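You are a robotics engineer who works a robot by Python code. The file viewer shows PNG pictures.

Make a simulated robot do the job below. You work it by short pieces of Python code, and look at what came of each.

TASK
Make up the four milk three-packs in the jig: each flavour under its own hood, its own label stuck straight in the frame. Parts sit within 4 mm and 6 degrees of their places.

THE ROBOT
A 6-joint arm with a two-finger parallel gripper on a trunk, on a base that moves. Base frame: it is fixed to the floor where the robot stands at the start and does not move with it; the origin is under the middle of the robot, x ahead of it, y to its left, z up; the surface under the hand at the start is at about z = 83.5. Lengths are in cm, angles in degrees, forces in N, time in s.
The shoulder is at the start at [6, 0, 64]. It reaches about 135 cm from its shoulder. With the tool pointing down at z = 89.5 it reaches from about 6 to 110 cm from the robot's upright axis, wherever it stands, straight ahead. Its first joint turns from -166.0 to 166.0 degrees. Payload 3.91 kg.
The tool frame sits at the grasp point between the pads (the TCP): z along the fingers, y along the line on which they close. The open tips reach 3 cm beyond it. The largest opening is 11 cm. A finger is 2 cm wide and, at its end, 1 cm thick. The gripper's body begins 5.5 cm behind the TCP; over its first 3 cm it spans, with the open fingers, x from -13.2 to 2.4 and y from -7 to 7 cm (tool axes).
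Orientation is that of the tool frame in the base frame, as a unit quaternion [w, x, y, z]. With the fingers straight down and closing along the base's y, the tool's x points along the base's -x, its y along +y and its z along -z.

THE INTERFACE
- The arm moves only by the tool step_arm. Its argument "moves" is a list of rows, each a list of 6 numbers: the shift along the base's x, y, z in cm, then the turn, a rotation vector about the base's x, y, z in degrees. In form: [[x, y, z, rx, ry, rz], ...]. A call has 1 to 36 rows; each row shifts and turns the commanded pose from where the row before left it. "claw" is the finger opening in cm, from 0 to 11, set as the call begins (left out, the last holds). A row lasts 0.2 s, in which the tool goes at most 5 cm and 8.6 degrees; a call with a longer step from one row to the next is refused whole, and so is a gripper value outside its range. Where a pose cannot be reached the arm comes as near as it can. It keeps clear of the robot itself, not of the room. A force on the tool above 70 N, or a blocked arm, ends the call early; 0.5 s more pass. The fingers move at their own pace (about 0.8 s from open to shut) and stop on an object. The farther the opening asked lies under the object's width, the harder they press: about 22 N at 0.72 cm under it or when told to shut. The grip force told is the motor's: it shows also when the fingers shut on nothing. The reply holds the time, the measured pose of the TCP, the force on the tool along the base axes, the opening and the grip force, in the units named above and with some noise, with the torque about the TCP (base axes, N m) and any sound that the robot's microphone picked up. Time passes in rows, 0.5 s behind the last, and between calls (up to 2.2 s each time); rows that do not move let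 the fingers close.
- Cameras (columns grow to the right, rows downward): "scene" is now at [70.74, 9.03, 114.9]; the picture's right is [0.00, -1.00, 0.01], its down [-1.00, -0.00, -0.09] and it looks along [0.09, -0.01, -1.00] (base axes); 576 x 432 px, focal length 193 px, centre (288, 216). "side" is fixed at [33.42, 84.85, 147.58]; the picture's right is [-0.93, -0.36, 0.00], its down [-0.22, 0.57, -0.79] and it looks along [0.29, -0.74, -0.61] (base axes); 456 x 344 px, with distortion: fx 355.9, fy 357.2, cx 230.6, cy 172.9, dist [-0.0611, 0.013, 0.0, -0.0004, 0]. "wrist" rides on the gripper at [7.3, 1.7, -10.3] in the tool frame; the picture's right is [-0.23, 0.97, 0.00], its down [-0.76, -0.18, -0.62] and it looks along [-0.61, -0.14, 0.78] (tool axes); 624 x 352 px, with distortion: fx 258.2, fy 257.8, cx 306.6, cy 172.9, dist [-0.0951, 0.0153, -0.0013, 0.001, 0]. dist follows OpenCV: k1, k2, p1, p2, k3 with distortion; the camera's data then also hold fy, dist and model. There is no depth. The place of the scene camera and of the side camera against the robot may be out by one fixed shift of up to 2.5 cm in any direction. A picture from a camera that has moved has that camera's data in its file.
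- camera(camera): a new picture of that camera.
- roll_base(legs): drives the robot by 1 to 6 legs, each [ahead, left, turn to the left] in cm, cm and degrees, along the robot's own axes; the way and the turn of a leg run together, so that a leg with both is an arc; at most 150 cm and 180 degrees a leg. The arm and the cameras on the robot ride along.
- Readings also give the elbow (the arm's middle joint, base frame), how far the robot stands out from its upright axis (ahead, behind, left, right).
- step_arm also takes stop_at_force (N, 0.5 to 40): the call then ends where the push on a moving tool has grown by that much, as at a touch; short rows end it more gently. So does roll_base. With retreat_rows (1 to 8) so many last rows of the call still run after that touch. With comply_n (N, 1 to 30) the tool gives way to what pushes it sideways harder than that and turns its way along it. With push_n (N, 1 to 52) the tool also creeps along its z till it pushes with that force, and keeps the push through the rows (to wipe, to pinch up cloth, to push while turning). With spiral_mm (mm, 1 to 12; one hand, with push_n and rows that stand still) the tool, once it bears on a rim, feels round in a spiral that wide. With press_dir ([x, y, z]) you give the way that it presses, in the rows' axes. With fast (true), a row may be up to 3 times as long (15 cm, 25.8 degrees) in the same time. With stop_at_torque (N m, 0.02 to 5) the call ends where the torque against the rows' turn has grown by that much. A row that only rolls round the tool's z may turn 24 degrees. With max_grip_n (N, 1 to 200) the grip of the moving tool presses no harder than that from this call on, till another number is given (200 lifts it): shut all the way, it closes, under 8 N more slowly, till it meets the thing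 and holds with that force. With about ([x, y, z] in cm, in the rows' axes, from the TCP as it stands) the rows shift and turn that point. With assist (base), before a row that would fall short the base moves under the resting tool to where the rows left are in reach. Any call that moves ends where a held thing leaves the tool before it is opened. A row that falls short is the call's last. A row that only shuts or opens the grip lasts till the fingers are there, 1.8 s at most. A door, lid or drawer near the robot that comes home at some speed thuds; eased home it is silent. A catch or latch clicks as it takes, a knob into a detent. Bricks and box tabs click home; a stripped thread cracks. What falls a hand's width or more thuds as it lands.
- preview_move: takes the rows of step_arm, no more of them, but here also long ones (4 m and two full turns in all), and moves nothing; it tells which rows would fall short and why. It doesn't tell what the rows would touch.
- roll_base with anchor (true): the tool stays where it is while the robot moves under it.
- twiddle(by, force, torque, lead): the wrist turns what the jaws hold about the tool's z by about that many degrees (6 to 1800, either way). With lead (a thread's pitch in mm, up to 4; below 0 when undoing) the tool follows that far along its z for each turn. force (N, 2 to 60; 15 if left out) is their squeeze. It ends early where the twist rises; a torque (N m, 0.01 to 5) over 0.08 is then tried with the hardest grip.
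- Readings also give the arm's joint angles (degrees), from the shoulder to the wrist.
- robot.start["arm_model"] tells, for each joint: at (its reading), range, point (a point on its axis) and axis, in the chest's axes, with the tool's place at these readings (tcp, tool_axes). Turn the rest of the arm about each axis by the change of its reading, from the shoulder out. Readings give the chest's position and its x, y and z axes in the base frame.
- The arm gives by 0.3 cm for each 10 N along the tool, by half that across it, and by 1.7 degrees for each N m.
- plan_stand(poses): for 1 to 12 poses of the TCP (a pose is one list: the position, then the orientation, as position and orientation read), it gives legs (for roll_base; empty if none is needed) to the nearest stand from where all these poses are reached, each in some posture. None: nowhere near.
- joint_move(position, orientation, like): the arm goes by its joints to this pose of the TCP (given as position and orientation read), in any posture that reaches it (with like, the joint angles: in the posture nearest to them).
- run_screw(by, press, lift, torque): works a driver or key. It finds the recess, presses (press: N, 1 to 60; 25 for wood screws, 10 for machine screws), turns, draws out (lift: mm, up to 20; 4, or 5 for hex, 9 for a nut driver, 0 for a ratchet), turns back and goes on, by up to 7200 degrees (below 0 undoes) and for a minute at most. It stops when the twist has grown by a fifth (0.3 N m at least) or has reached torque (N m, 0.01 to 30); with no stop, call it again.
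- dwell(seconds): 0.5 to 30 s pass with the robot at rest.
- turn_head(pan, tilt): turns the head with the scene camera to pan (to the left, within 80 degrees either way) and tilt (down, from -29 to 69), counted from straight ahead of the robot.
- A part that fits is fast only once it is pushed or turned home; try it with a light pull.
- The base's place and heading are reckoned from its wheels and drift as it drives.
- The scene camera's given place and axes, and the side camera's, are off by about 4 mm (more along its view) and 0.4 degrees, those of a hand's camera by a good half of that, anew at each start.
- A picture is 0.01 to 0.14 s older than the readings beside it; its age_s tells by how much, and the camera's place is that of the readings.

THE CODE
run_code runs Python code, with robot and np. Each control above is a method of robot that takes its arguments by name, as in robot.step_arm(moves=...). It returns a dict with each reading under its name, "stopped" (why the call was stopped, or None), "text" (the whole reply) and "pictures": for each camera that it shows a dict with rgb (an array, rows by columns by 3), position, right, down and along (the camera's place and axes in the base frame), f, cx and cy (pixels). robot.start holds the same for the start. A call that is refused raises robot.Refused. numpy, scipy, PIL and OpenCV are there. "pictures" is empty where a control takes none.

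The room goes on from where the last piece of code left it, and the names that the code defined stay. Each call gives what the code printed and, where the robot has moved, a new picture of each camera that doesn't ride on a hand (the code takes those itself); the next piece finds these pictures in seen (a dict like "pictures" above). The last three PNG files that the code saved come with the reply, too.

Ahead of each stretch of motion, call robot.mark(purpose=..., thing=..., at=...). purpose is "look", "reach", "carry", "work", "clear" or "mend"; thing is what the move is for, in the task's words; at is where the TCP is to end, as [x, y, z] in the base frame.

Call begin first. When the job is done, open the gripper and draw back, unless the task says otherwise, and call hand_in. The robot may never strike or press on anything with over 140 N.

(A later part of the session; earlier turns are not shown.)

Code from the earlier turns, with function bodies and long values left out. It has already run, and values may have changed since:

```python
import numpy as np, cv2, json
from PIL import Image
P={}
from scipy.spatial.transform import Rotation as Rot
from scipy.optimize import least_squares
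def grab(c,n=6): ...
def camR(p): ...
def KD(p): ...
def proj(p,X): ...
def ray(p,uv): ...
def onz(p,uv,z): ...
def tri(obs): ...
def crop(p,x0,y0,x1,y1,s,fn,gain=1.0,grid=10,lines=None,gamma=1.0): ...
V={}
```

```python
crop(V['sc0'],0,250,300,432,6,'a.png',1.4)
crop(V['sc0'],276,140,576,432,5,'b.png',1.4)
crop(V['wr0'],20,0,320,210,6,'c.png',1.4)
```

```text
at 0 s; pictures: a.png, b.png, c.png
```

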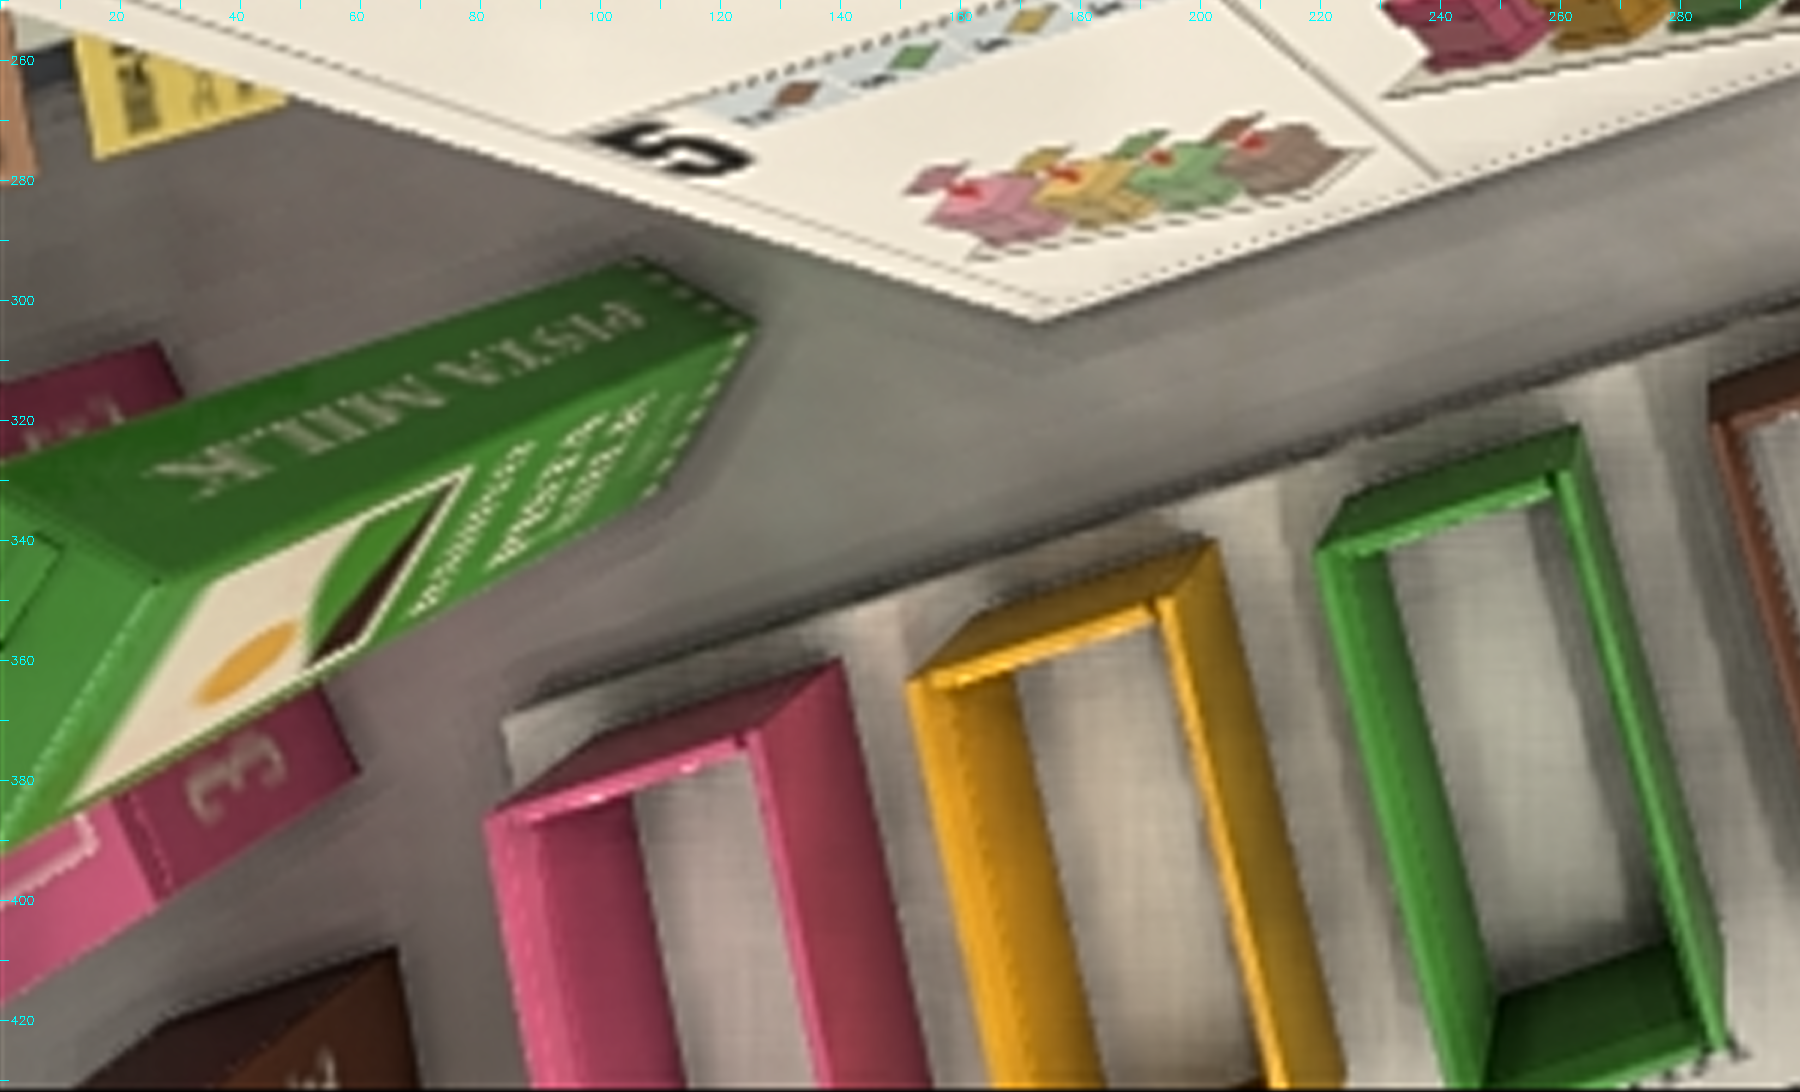

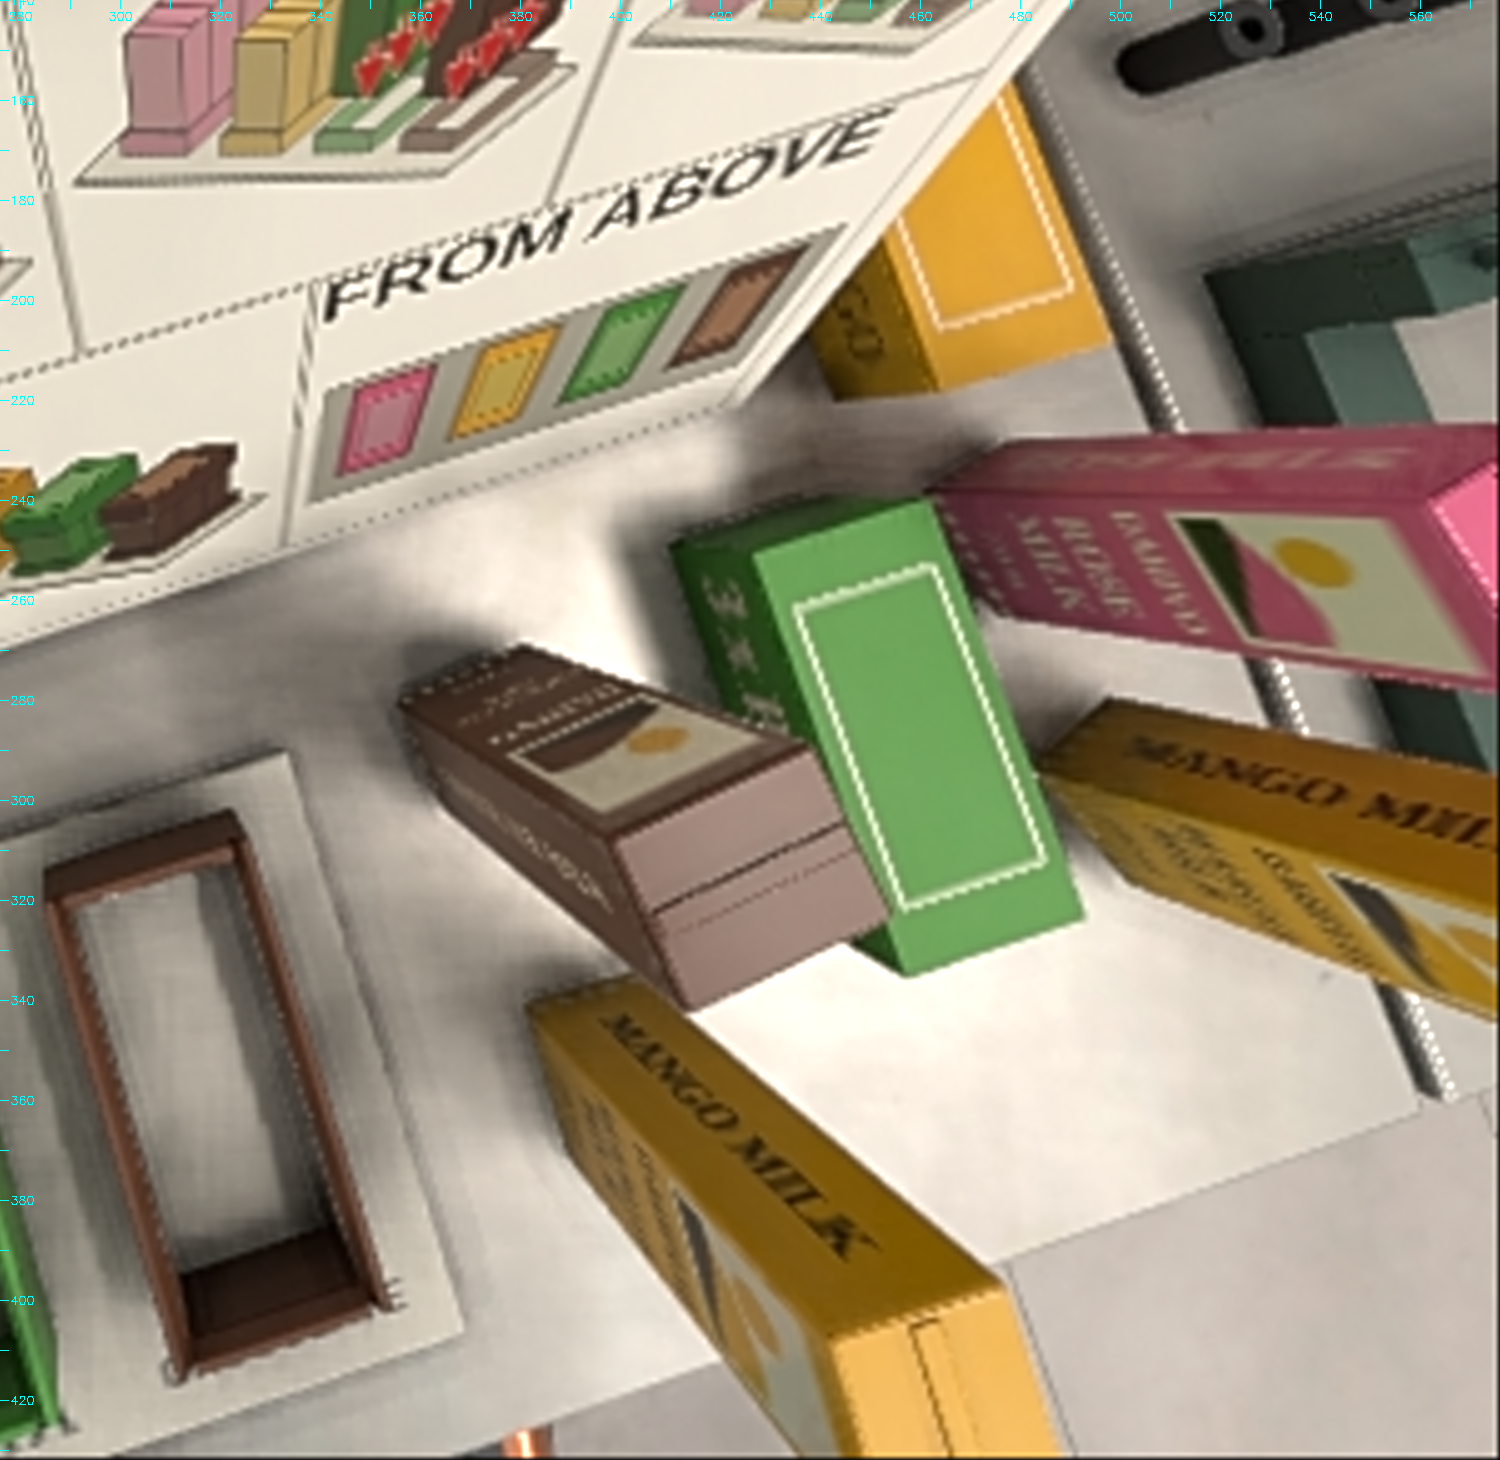

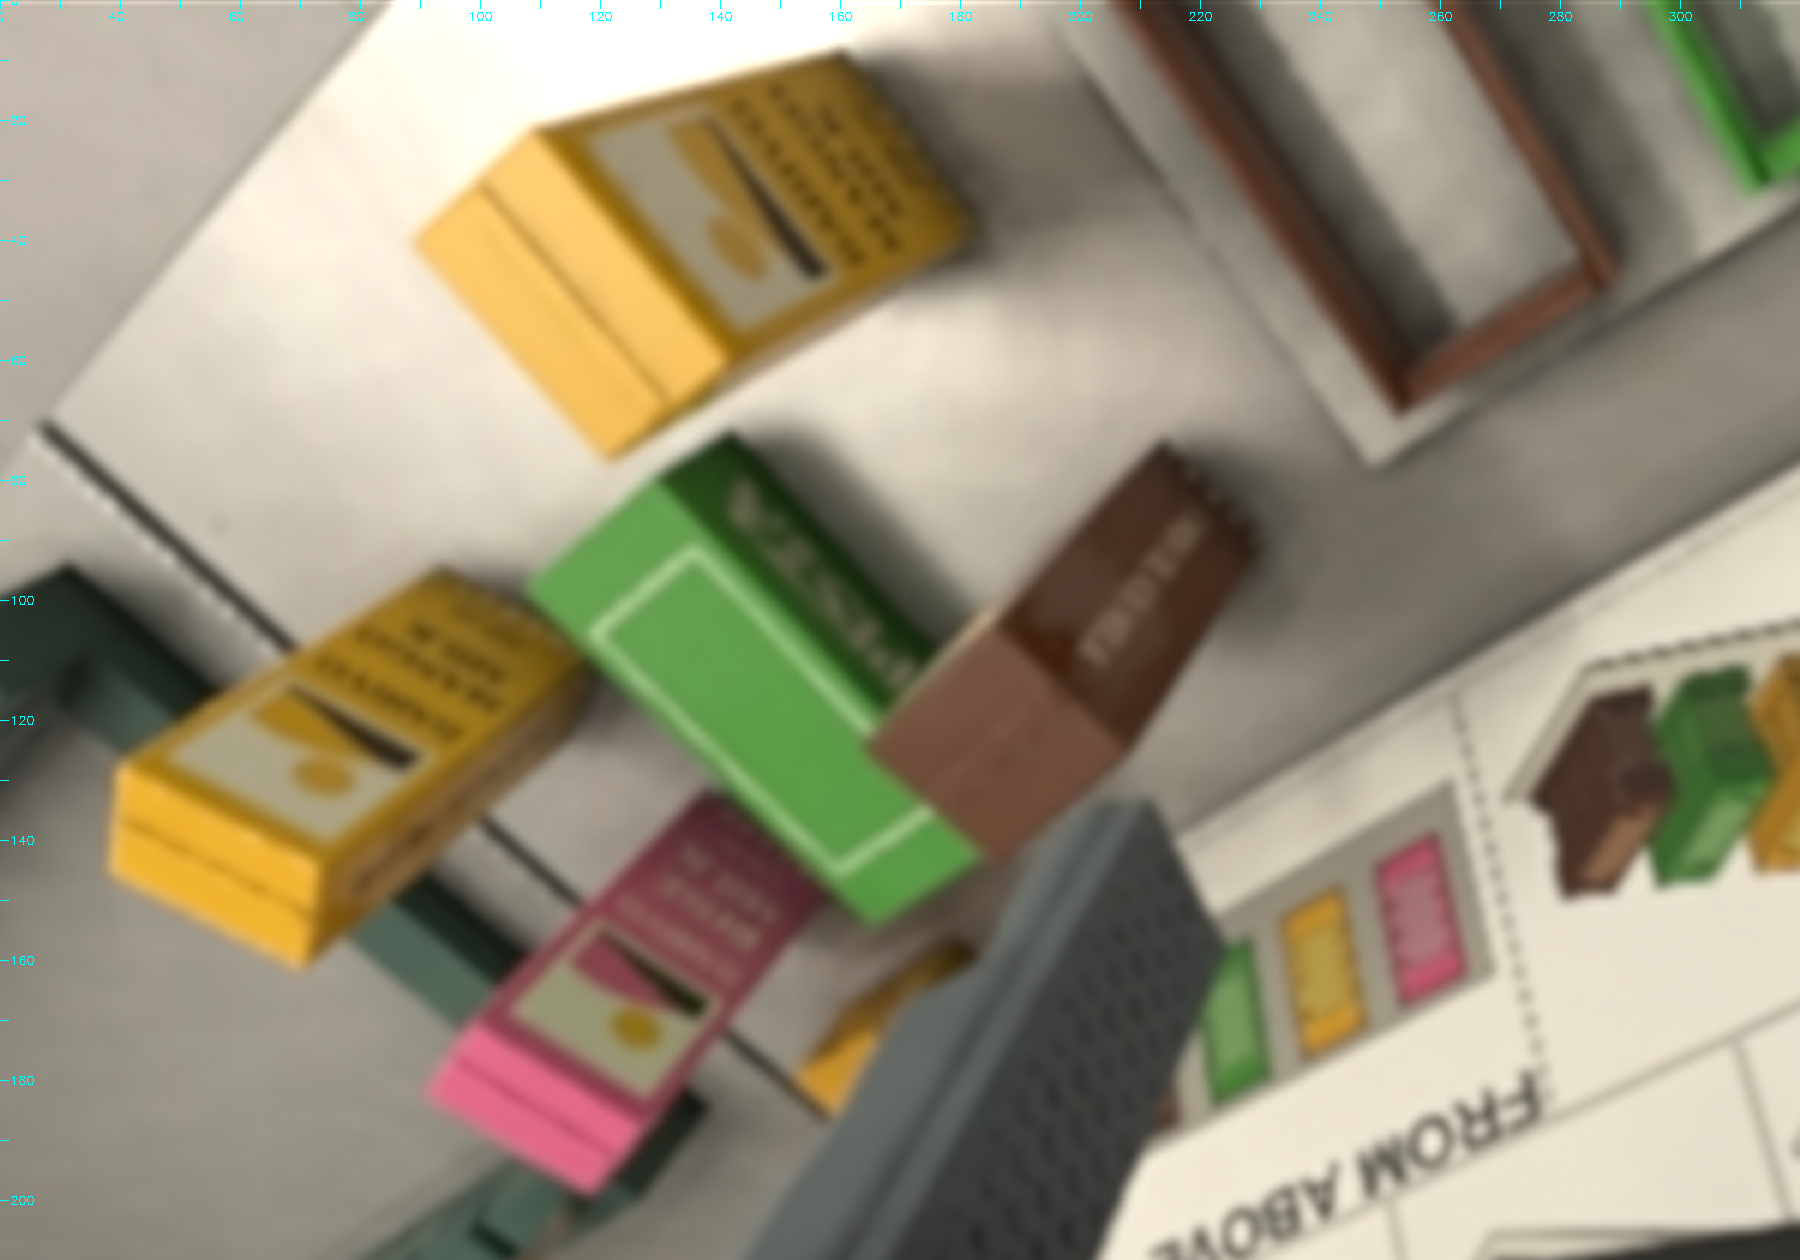

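```python
C={ # name: {view:uv}
'bA':{'sc0':(398,307.6),'wr0':(207.8,125.3),'si0':(241.1,121.4)},
'bB':{'sc0':(437.6,289),'wr0':(185,144.2)},
'bC':{'sc0':(454.6,323.6),'wr0':(164.2,124.2)},
'bD':{'sc0':(414,342.4),'wr0':(186.2,103.3),'si0':(253.1,121.2)},
'bA_':{'sc0':(355.6,279.4),'wr0':(230.3,91.3),'si0':(240.6,154.4)},
'bD_':{'sc0':(363.4,300),'wr0':(214.2,73),'si0':(252.2,154.2)},
'g++':{'sc0':(426.4,250.6),'si0':(235.6,126.9)},
'g+-':{'sc0':(462,239),'wr0':(165.8,154.5)},
'g--':{'sc0':(493,323.2),'wr0':(107.2,97.8),'si0':(272.6,120.2)},
'g-+':{'sc0':(457.6,335.6),'wr0':(130,79.7),'si0':(272.8,128)},
'f+-':{'sc0':(462.6,253.4),'wr0':(160,144.7)},
'f--':{'sc0':(484.8,312),'wr0':(119.2,105.3),'si0':(266.9,120.9)},
'f-+':{'sc0':(457,321.6),'wr0':(135.8,91.7),'si0':(267,127)},
'y++':{'sc0':(442.6,407.6),'wr0':(142.2,59.7),'si0':(274.7,121.4)},
'y+-':{'sc0':(476.6,396.6),'wr0':(121.7,77),'si0':(274.7,114.7)},
'y--':{'wr0':(88.7,40.5),'si0':(290.6,115.3)},
'y-+':{'wr0':(109.5,21.3),'si0':(290.9,122)},
'y++_':{'sc0':(381.4,341.6),'wr0':(183,37.5),'si0':(272.4,154.1)},
'y-+_':{'wr0':(161,8.3),'si0':(286.9,154.7)},
'j+-':{'sc0':(333.4,290),'wr0':(249.2,78)},
'j--':{'sc0':(368.6,406),'si0':(298.3,162.2)},
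'j++':{'sc0':(83.7,369.5),'si0':(233.5,263.7)},
'gap_':{'sc0':(564,359.6),'wr0':(26.7,70.8),'si0':(301,115)},
'sBL':{'sc0':(173.3,303.7),'wr0':(413.4,25.4)},
'sBR':{'sc0':(423.4,221.4),'si0':(225.6,130)},
'lab':{'sc0':(16,276.5),'wr0':(549.8,55.5),'si0':(163.5,237)},
'lab2':{'wr0':(519.5,66),'si0':(167,224)},
'lab3':{'wr0':(523.5,114.5),'si0':(132.5,222)},
}
def adj(p,d):
    q=dict(p); q['position']=p['position']+d[:3]
    M=camR(p)@Rot.from_rotvec(np.radians(d[3:6])).as_matrix().T
    q['right'],q['down'],q['along']=M; return q
names=list(C); views=['wr0','sc0','si0']
X0=np.array([tri([(V[v],uv) for v,uv in C[n].items()])[0] for n in names])
def res(x):
    D=x[:18].reshape(3,6); X=x[18:].reshape(-1,3); W={v:adj(V[v],D[i]) for i,v in enumerate(views)}
    r=[]
    for n,P_ in zip(names,X):
        for v,uv in C[n].items(): r+=list((proj(W[v],P_)[0]-uv)/0.6)
        if n.endswith('_'): r.append((P_[2]-83.5)/0.3)
    r+=list(D[0,:3]/0.2)+list(D[0,3:]/0.2)
    for i in(1,2): r+=list(D[i,:3]/1.5)+list(D[i,3:]/0.35)
    return np.array(r)
s=least_squares(res,np.r_[np.zeros(18),X0.ravel()],loss='soft_l1')
np.set_printoptions(precision=2,suppress=True,linewidth=150)
D=s.x[:18].reshape(3,6);print(D,s.cost)
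W={v:adj(V[v],D[i]) for i,v in enumerate(views)}
for n,P_ in zip(names,s.x[18:].reshape(-1,3)): print(n,P_,[np.round(proj(W[v],P_)[0]-uv,1) for v,uv in C[n].items()])
```

```text
[[ 0.01  0.04  0.06  0.03  0.08  0.05]
 [-0.46 -1.98  0.14 -0.07 -0.13  0.1 ]
 [-0.08 -1.99 -0.84 -0.11 -0.11 -0.34]] 13.614188361851417
bA [63.04 -4.19 95.2 ] [array([ 0.2, -0.1]), array([ 0.5, -0.1]), array([ 0.5, -0.1])]
bB [64.82 -8.35 95.18] [array([ 0.5, -0.1]), array([ 0.9, -0.5])]
bC [61.52 -9.65 95.28] [array([-0.3,  0. ]), array([-0.3,  0.2])]
bD [59.75 -5.54 95.21] [array([-0.3, -0. ]), array([-0.3,  0.3]), array([ 0.5, -0. ])]
bA_ [63.13 -4.21 83.51] [array([ 0.2, -0.1]), array([ 0.3, -0.2]), array([ 0.1, -0.2])]
bD_ [59.85 -5.52 83.38] [array([1. , 0.3]), array([0.7, 0. ]), array([-0.3,  0.2])]
g++ [ 68.01 -12.93  87.58] [array([-0., -0.]), array([ 0.1, -0.1])]
g+- [ 69.65 -18.29  87.46] [array([-0.,  0.]), array([-0.,  0.])]
g-- [ 58.   -21.92  87.25] [array([ 0.4, -0. ]), array([ 0.3, -0.2]), array([-0.2,  0.3])]
g-+ [ 56.54 -16.43  87.58] [array([-0.3,  0.1]), array([-0.4,  0.1]), array([-0.5,  0.1])]
f+- [ 67.61 -18.17  87.48] [array([-0.1,  0. ]), array([-0.1,  0.1])]
f-- [ 59.57 -20.68  87.43] [array([ 0., -0.]), array([ 0.1, -0. ]), array([ 0.1, -0. ])]
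f-+ [ 58.37 -16.58  87.54] [array([ 0.1, -0. ]), array([ 0.1, -0.1]), array([ 0.1, -0. ])]
y++ [53.89 -7.89 95.24] [array([-0.5, -0. ]), array([-0.4,  0.3]), array([ 0.4, -0.5])]
y+- [ 54.88 -11.25  95.3 ] [array([0.1, 0. ]), array([0.1, 0.1]), array([0.1, 0.3])]
y-- [ 50.44 -12.31  95.49] [array([-0.1, -0.1]), array([-0.5,  0.1])]
y-+ [49.52 -9.2  95.04] [array([-0.1, -0.1]), array([-0.3,  0.1])]
y++_ [53.81 -7.82 83.65] [array([-0.2, -0.3]), array([-0.1, -0.2]), array([ 0.2, -0.4])]
y-+_ [49.54 -9.12 83.49] [array([-0., -0.]), array([-0.1, -0. ])]
j+- [61.68 -0.38 84.23] [array([-0.2, -0. ]), array([-0.2,  0. ])]
j-- [45.16 -5.24 84.31] [array([0., 0.]), array([-0.1,  0.1])]
j++ [50.35 36.73 84.21] [array([0.1, 0.2]), array([-0.3,  0.1])]
gap_ [ 50.78 -36.63  83.36] [array([-0.1,  0.1]), array([-0. ,  0.2]), array([-0.1, -0. ])]
sBL [59.69 24.17 84.21] [array([-0., -0.]), array([-0., -0.])]
sBR [ 72.4  -15.15  84.27] [array([-0.1, -0.1]), array([ 0.3, -0.1])]
lab [65.07 40.03 90.41] [array([-0.1,  0. ]), array([-0.2, -0.3]), array([-0.9, -0.2])]
lab2 [65.91 36.3  90.27] [array([0.1, 0.4]), array([0.7, 0.3])]
lab3 [73.42 38.64 90.44] [array([0. , 0.1]), array([0.1, 0.1])]
at 0 s; pictures: none, as the robot has not moved
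```

```python
TH=np.radians(17.1)
def T2(P):
    P=np.atleast_2d(P); c,s_=np.cos(TH),np.sin(TH)
    return np.c_[P[:,0]*c+P[:,1]*s_,-P[:,0]*s_+P[:,1]*c,P[:,2]]
def B2(P):
    P=np.atleast_2d(np.array(P,float)); c,s_=np.cos(TH),np.sin(TH)
    return np.c_[P[:,0]*c-P[:,1]*s_,P[:,0]*s_+P[:,1]*c,P[:,2]]
for n,P_ in zip(names,s.x[18:].reshape(-1,3)): print(n,T2(P_)[0])
si=W['si0']
A=lambda *L:[(50+x/8,70+y/8) for x,y in L]
Cc=lambda *L:[(70+x/6,190+y/6) for x,y in L]
Bb=lambda *L:[(190+x/9,70+y/9) for x,y in L]
tops={'P1':A((133,1003),(240,1033),(348,940),(255,905)),'B1':A((325,742),(330,812),(482,783),(472,715)),
'Y1':A((445,577),(537,622),(615,572),(527,532)),'G1':A((470,478),(575,487),(615,417),(517,412)),
'P2':A((597,378),(693,380),(712,317),(617,318)),'B2':A((632,278),(722,283),(765,232),(678,228)),'G2':A((733,183),(838,186),(865,148),(755,145)),
'G3':A((1110,1125),(1218,1212),(1328,1150),(1222,1060)),'P3':Bb((437,172),(445,215),(570,205),(555,160)),'Y3':Bb((657,175),(690,222),(808,205),(770,160))}
for k,v in tops.items():
    Q=T2(onz(si,v,95.25)); print(k,Q.mean(0)[:2],Q[:,:2].round(1).tolist())
print('bottoms',T2(onz(si,A((325,1335),(435,1225),(410,1092),(555,1062),(595,897),(670,850),(660,638),(738,635)),83.5)))
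print('wall',T2(onz(si,[(60,249),(75,222),(10,343)],83.5)))
print('stand',T2(onz(si,A((727,1157),(818,985),(1160,995)),84.2)))
# sign top corners: same v as the bottom corners
for uv,ref in [(A((725,440))[0],'sBL'),((175,62),'sBR')]:
    v0=T2(s.x[18:].reshape(-1,3)[names.index(ref)])[0,1]
    o=T2(si['position'])[0]; d=T2(ray(si,uv))[0]; print('signtop',o+d*(v0-o[1])/d[1])
print('hoodP',T2(onz(si,Cc((627,547),(990,490),(1025,622),(643,697)),87.5)))
print('hoodB',T2(onz(si,Cc((1110,492),(1472,510),(1491,650),(1107,635)),87.5)))
print('labels',T2(onz(si,Cc((375,192),(583,204),(562,283),(352,270),(338,297),(553,306),(532,393),(310,381),(295,412),(521,422),(498,519),(262,506),(245,535),(485,548),(458,659),(211,640)),90.35)))
print('block',T2(onz(si,Cc((272,172),(495,185),(60,655),(345,672),(372,668),(517,195)),90.3)),T2(onz(si,Cc((107,772),(377,790)),83.5)))
print('pocketP top',T2(onz(si,Cc((1020,229),(1355,240),(1367,360),(1011,345)),87.5)),'bot',T2(onz(si,Cc((1012,398),(1360,413)),84.2)))
print('table edge',T2(onz(si,[(301,115),(341,340)],83.5)))
print('TCP',T2(robot.start['position']))
crop(V['si0'],130,0,310,130,9,'a.png',1.5)
crop(V['wr0'],400,0,624,180,7,'b.png',1.4)
```

```text
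bA [ 59.02 -22.54  95.2 ]
bB [ 59.5  -27.04  95.18]
bC [ 55.97 -27.31  95.28]
bD [ 55.48 -22.86  95.21]
bA_ [ 59.1  -22.59  83.51]
bD_ [ 55.58 -22.87  83.38]
g++ [ 61.21 -32.35  87.58]
g+- [ 61.19 -37.96  87.46]
g-- [ 48.99 -38.01  87.25]
g-+ [ 49.21 -32.33  87.58]
f+- [ 59.27 -37.25  87.48]
f-- [ 50.86 -37.28  87.43]
f-+ [ 50.91 -33.01  87.54]
y++ [ 49.19 -23.39  95.24]
y+- [ 49.15 -26.88  95.3 ]
y-- [ 44.59 -26.6   95.49]
y-+ [ 44.63 -23.35  95.04]
y++_ [ 49.13 -23.29  83.65]
y-+_ [ 44.67 -23.28  83.49]
j+- [ 58.84 -18.49  84.23]
j-- [ 41.62 -18.29  84.31]
j++ [58.92 20.3  84.21]
gap_ [ 37.76 -49.94  83.36]
sBL [64.15  5.55 84.21]
sBR [ 64.74 -35.77  84.27]
lab [73.96 19.13 90.41]
lab2 [73.67 15.32 90.27]
lab3 [81.53 15.35 90.44]
P1 [93.9  11.28] [[96.5, 12.9], [93.0, 13.9], [91.4, 9.8], [94.7, 8.5]]
B1 [92.88  1.41] [[95.7, 0.5], [94.2, 4.0], [90.0, 2.3], [91.6, -1.2]]
Y1 [92.3  -9.28] [[95.2, -9.0], [91.2, -6.5], [89.5, -9.6], [93.3, -12.0]]
G1 [ 94.55 -17.67] [[96.6, -15.4], [92.6, -15.0], [92.6, -20.0], [96.4, -20.2]]
P2 [ 92.7  -25.36] [[94.2, -22.9], [90.5, -22.9], [91.2, -27.9], [94.9, -27.7]]
B2 [ 93.16 -33.22] [[95.3, -31.1], [91.6, -30.8], [91.0, -35.4], [94.7, -35.6]]
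G2 [ 91.27 -41.84] [[93.6, -40.0], [89.0, -39.9], [88.8, -43.7], [93.7, -43.8]]
G3 [65.63 16.09] [[68.5, 15.9], [65.3, 18.8], [62.7, 16.4], [65.9, 13.2]]
P3 [ 58.42 -43.54] [[60.9, -44.8], [60.5, -41.0], [55.8, -42.2], [56.5, -46.2]]
Y3 [ 49.75 -43.91] [[52.5, -45.1], [51.4, -41.0], [46.9, -42.8], [48.2, -46.8]]
bottoms [[ 93.38  14.23  83.5 ]
 [ 91.62   9.53  83.5 ]
 [ 94.53   3.68  83.5 ]
 [ 90.18   1.93  83.5 ]
 [ 91.45  -6.66  83.5 ]
 [ 89.53  -9.48  83.5 ]
 [ 93.8  -22.97  83.5 ]
 [ 90.71 -23.37  83.5 ]]
wall [[99.17 18.43 83.5 ]
 [99.19  9.69 83.5 ]
 [98.83 40.87 83.5 ]]
stand [[82.99  6.64 84.2 ]
 [82.08 -1.69 84.2 ]
 [70.48 -1.93 84.2 ]]
signtop [ 79.37   5.55 109.37]
signtop [ 80.15 -35.77 107.71]
hoodP [[70.06 27.9  87.5 ]
 [58.3  24.84 87.5 ]
 [56.9  29.85 87.5 ]
 [68.55 33.3  87.5 ]]
hoodB [[54.27 24.67 87.5 ]
 [42.18 24.71 87.5 ]
 [42.2  30.03 87.5 ]
 [54.29 30.17 87.5 ]]
labels [[81.61 15.23 90.35]
 [73.78 15.31 90.35]
 [73.74 19.17 90.35]
 [81.35 19.09 90.35]
 [81.48 20.37 90.35]
 [73.83 20.25 90.35]
 [73.71 24.08 90.35]
 [81.33 24.12 90.35]
 [81.44 25.45 90.35]
 [73.81 25.31 90.35]
 [73.68 29.15 90.35]
 [81.34 29.22 90.35]
 [81.53 30.34 90.35]
 [73.83 30.25 90.35]
 [73.71 34.18 90.35]
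 [81.35 34.12 90.35]]
block [[85.81 14.43 90.3 ]
 [77.27 14.52 90.3 ]
 [85.78 34.97 90.3 ]
 [76.99 34.84 90.3 ]
 [76.22 34.65 90.3 ]
 [76.33 14.97 90.3 ]] [[86.15 34.85 83.5 ]
 [77.26 34.76 83.5 ]]
pocketP top [[57.82 12.79 87.5 ]
 [45.14 12.59 87.5 ]
 [45.17 18.42 87.5 ]
 [57.89 18.5  87.5 ]] bot [[57.83 18.19 84.2 ]
 [45.01 18.12 84.2 ]]
table edge [[ 37.78 -49.65  83.5 ]
 [ 38.17  35.94  83.5 ]]
TCP [[ 58.73  -8.52 113.2 ]]
at 0 s; pictures: a.png, b.png
```

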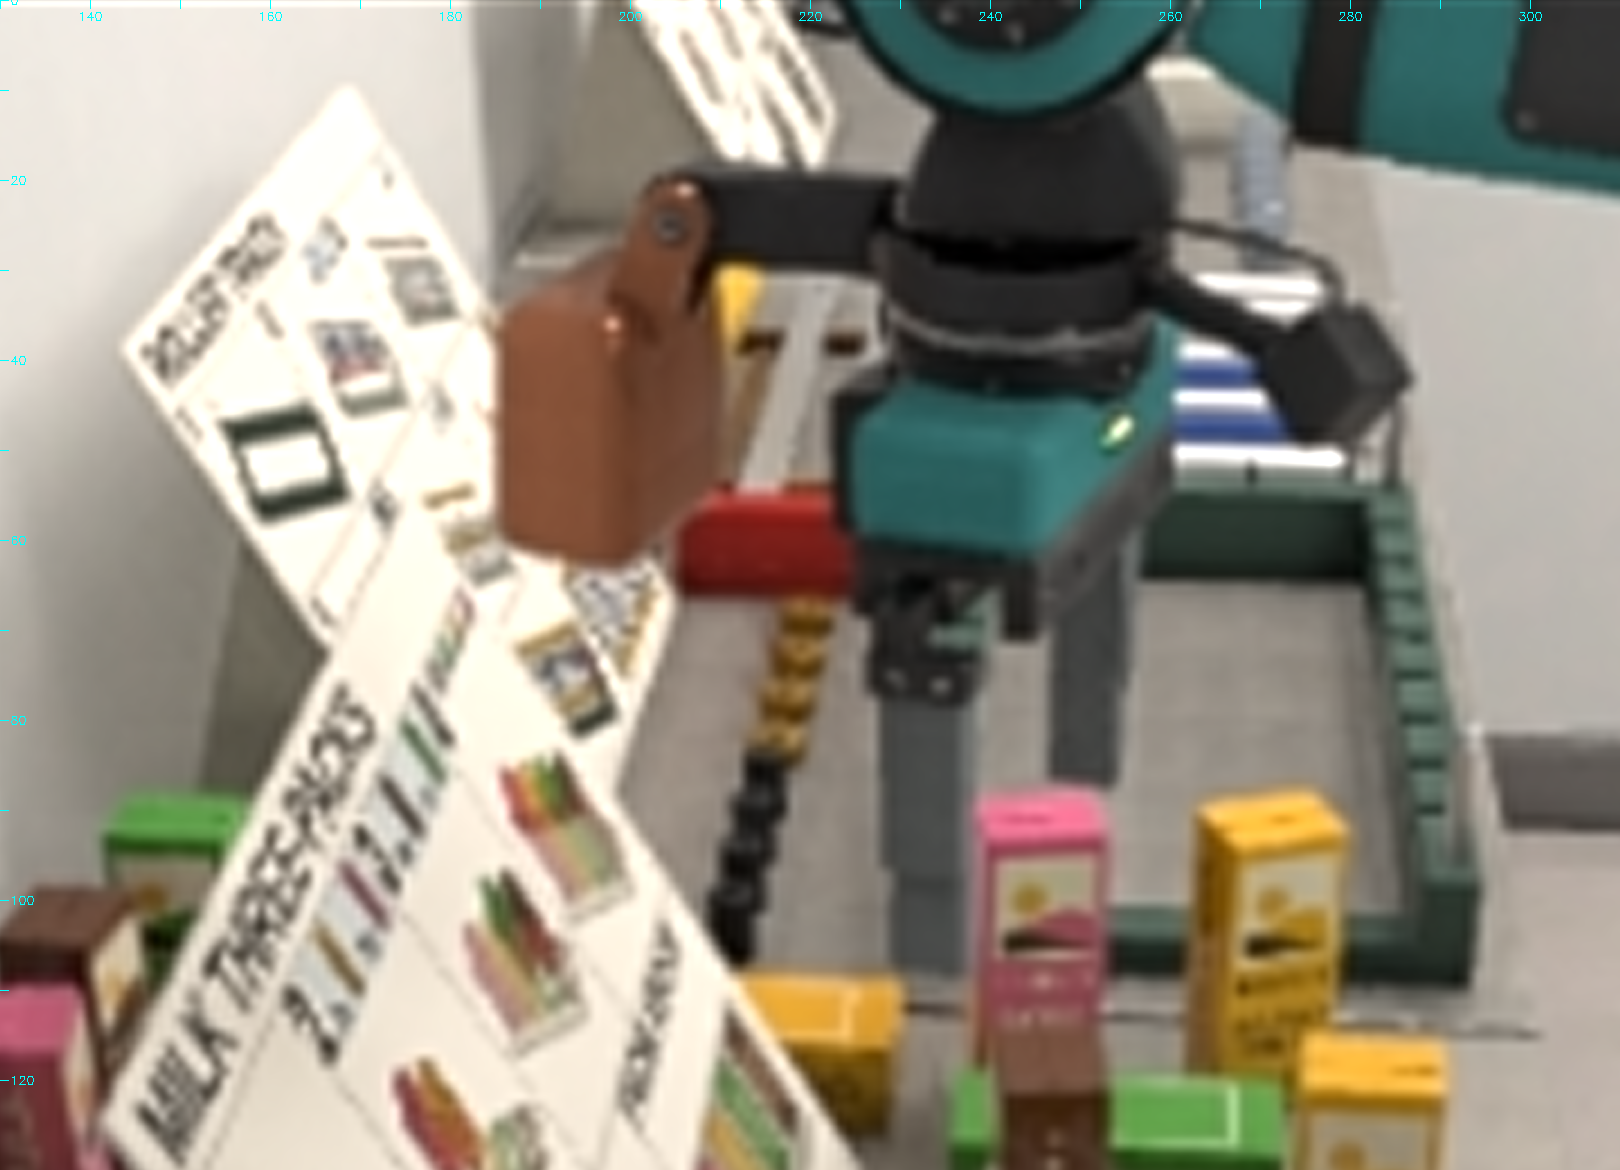

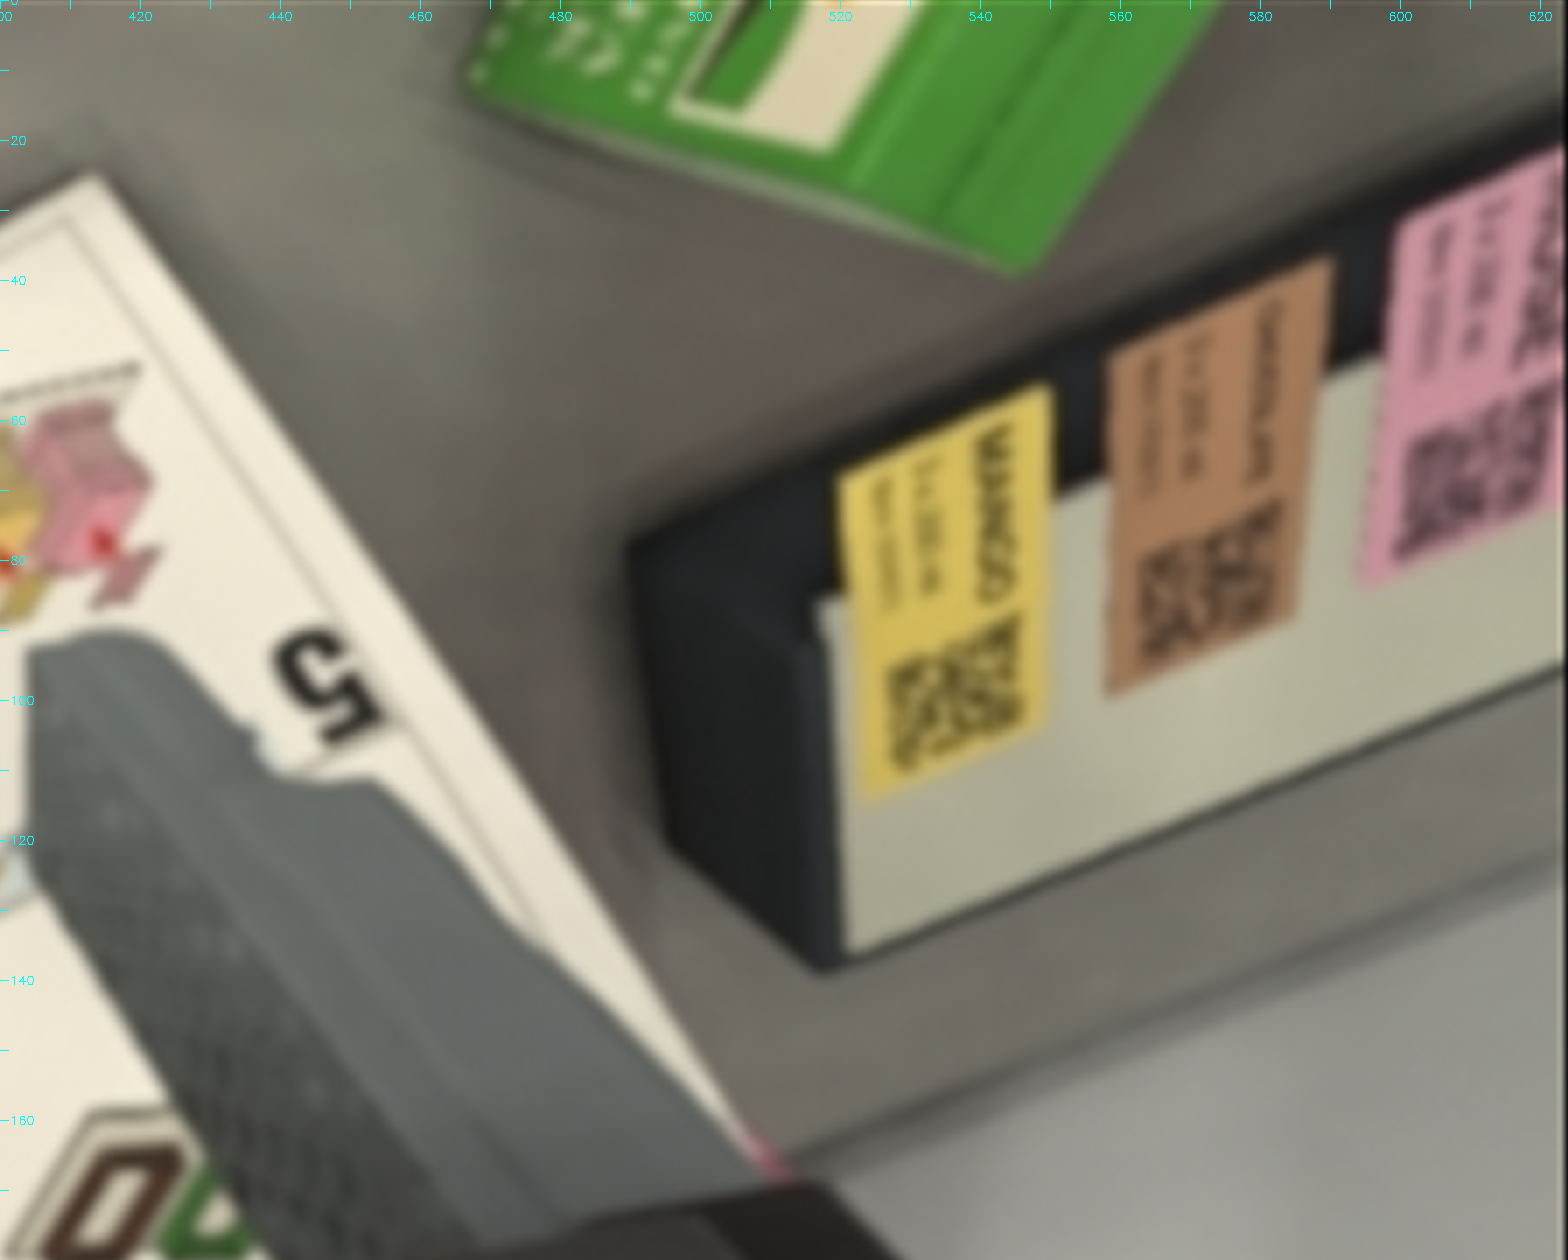

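```python
def qR(q): return Rot.from_quat([q[1],q[2],q[3],q[0]]).as_matrix()
R0=qR(robot.start['orientation']); p0=np.array(robot.start['position'])
def boxl(lo,hi,R=np.eye(3),t=np.zeros(3),col=(0,255,255)):
    c=np.array([[x,y,z] for x in(lo[0],hi[0]) for y in(lo[1],hi[1]) for z in(lo[2],hi[2])],float)@R.T+t
    return [(c[i],c[j],col) for i in range(8) for j in range(i+1,8) if bin(i^j).count('1')==1]
def ony(p,uv,y,R=R0,t=p0,ax=1):
    o=R.T@(p['position']-t); d=ray(p,uv)@R
    return o+d*((y-o[ax])/d[:,ax])[:,None]
S=lambda *L:[(130+x/9,y/9) for x,y in L]
print('finger near (y=6.5)',ony(si,S((893,975),(965,975),(885,875),(968,875),(878,705),(975,705)),6.5))
print('finger far (y=-5.5)',ony(si,S((1055,785),(1120,785)),-5.5))
for y in (2.5,3.5,4.5): print('head',y,ony(si,S((498,540),(625,565),(498,330),(615,320),(670,222)),y))
for y in (6,7): print('body',y,ony(si,S((855,540),(1030,555),(855,440),(1030,445),(1035,640)),y))
print('y0',ony(si,S((880,300),(1160,300),(900,200),(1178,190),(700,175),(890,180),(710,262)),0))
print('cam',ony(si,S((1412,378),(1365,310),(1330,445),(1265,385),(1340,275)),1.7))
wr=W['wr0']
print('wall wr',T2(onz(wr,[(400+x/7,y/7) for x,y in[(790,1160),(1560,850),(830,1180),(1560,885)]],83.5)))
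L=boxl((-2.4,-7,-8.5),(2.4,7,-5.5),R0,p0)+boxl((-13.2,-3,-8.5),(-7,3,-5.5),R0,p0,(255,255,0))+boxl((-1,5.5,-5.5),(1,6.5,3),R0,p0,(255,0,255))+boxl((-1,-6.5,-5.5),(1,-5.5,3),R0,p0,(255,0,255))
crop(si,170,0,310,120,10,'a.png',1.5,lines=L)
crop(si,0,0,200,344,4,'b.png',1.5,lines=[(B2((u,45,83.5))[0],B2((u,-200,83.5))[0],c) for u,c in[(98,(255,0,0)),(100,(0,255,0))]])
crop(wr,480,100,624,260,8,'c.png',1.5,lines=[(B2((u,45,83.5))[0],B2((u,0,83.5))[0],c) for u,c in[(98,(255,0,0)),(100,(0,255,0))]])
```

```text
finger near (y=6.5) [[-0.63  6.5   3.55]
 [ 1.28  6.5   3.2 ]
 [-0.83  6.5   0.87]
 [ 1.33  6.5   0.51]
 [-0.97  6.5  -3.48]
 [ 1.47  6.5  -3.83]]
finger far (y=-5.5) [[-0.42 -5.5   3.45]
 [ 1.46 -5.5   3.15]]
head 2.5 [[-12.92   2.5   -4.64]
 [ -9.36   2.5   -4.43]
 [-12.47   2.5   -9.97]
 [ -9.27   2.5  -10.52]
 [ -7.7    2.5  -12.95]]
head 3.5 [[-12.38   3.5   -5.05]
 [ -8.87   3.5   -4.84]
 [-11.94   3.5  -10.3 ]
 [ -8.78   3.5  -10.84]
 [ -7.23   3.5  -13.23]]
head 4.5 [[-11.84   4.5   -5.45]
 [ -8.39   4.5   -5.25]
 [-11.4    4.5  -10.63]
 [ -8.3    4.5  -11.16]
 [ -6.77   4.5  -13.52]]
body 6 [[-1.7   6.   -7.21]
 [ 2.58  6.   -7.4 ]
 [-1.67  6.   -9.54]
 [ 2.53  6.   -9.91]
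 [ 2.75  6.   -5.41]]
body 7 [[ -1.3    7.    -7.59]
 [  2.92   7.    -7.78]
 [ -1.27   7.    -9.89]
 [  2.87   7.   -10.26]
 [  3.08   7.    -5.82]]
y0 [[ -3.37   0.   -10.89]
 [  3.65   0.   -11.6 ]
 [ -2.85   0.   -13.27]
 [  3.97   0.   -14.1 ]
 [ -8.01   0.   -13.4 ]
 [ -3.1    0.   -13.7 ]
 [ -7.83   0.   -11.37]]
cam [[ 10.13   1.7  -11.  ]
 [  8.93   1.7  -12.38]
 [  8.35   1.7   -9.27]
 [  6.73   1.7  -10.46]
 [  8.3    1.7  -13.08]]
wall wr [[ 99.41  17.03  83.5 ]
 [ 99.4   38.18  83.5 ]
 [100.92  18.15  83.5 ]
 [100.77  38.43  83.5 ]]
at 0 s; pictures: a.png, b.png, c.png
```

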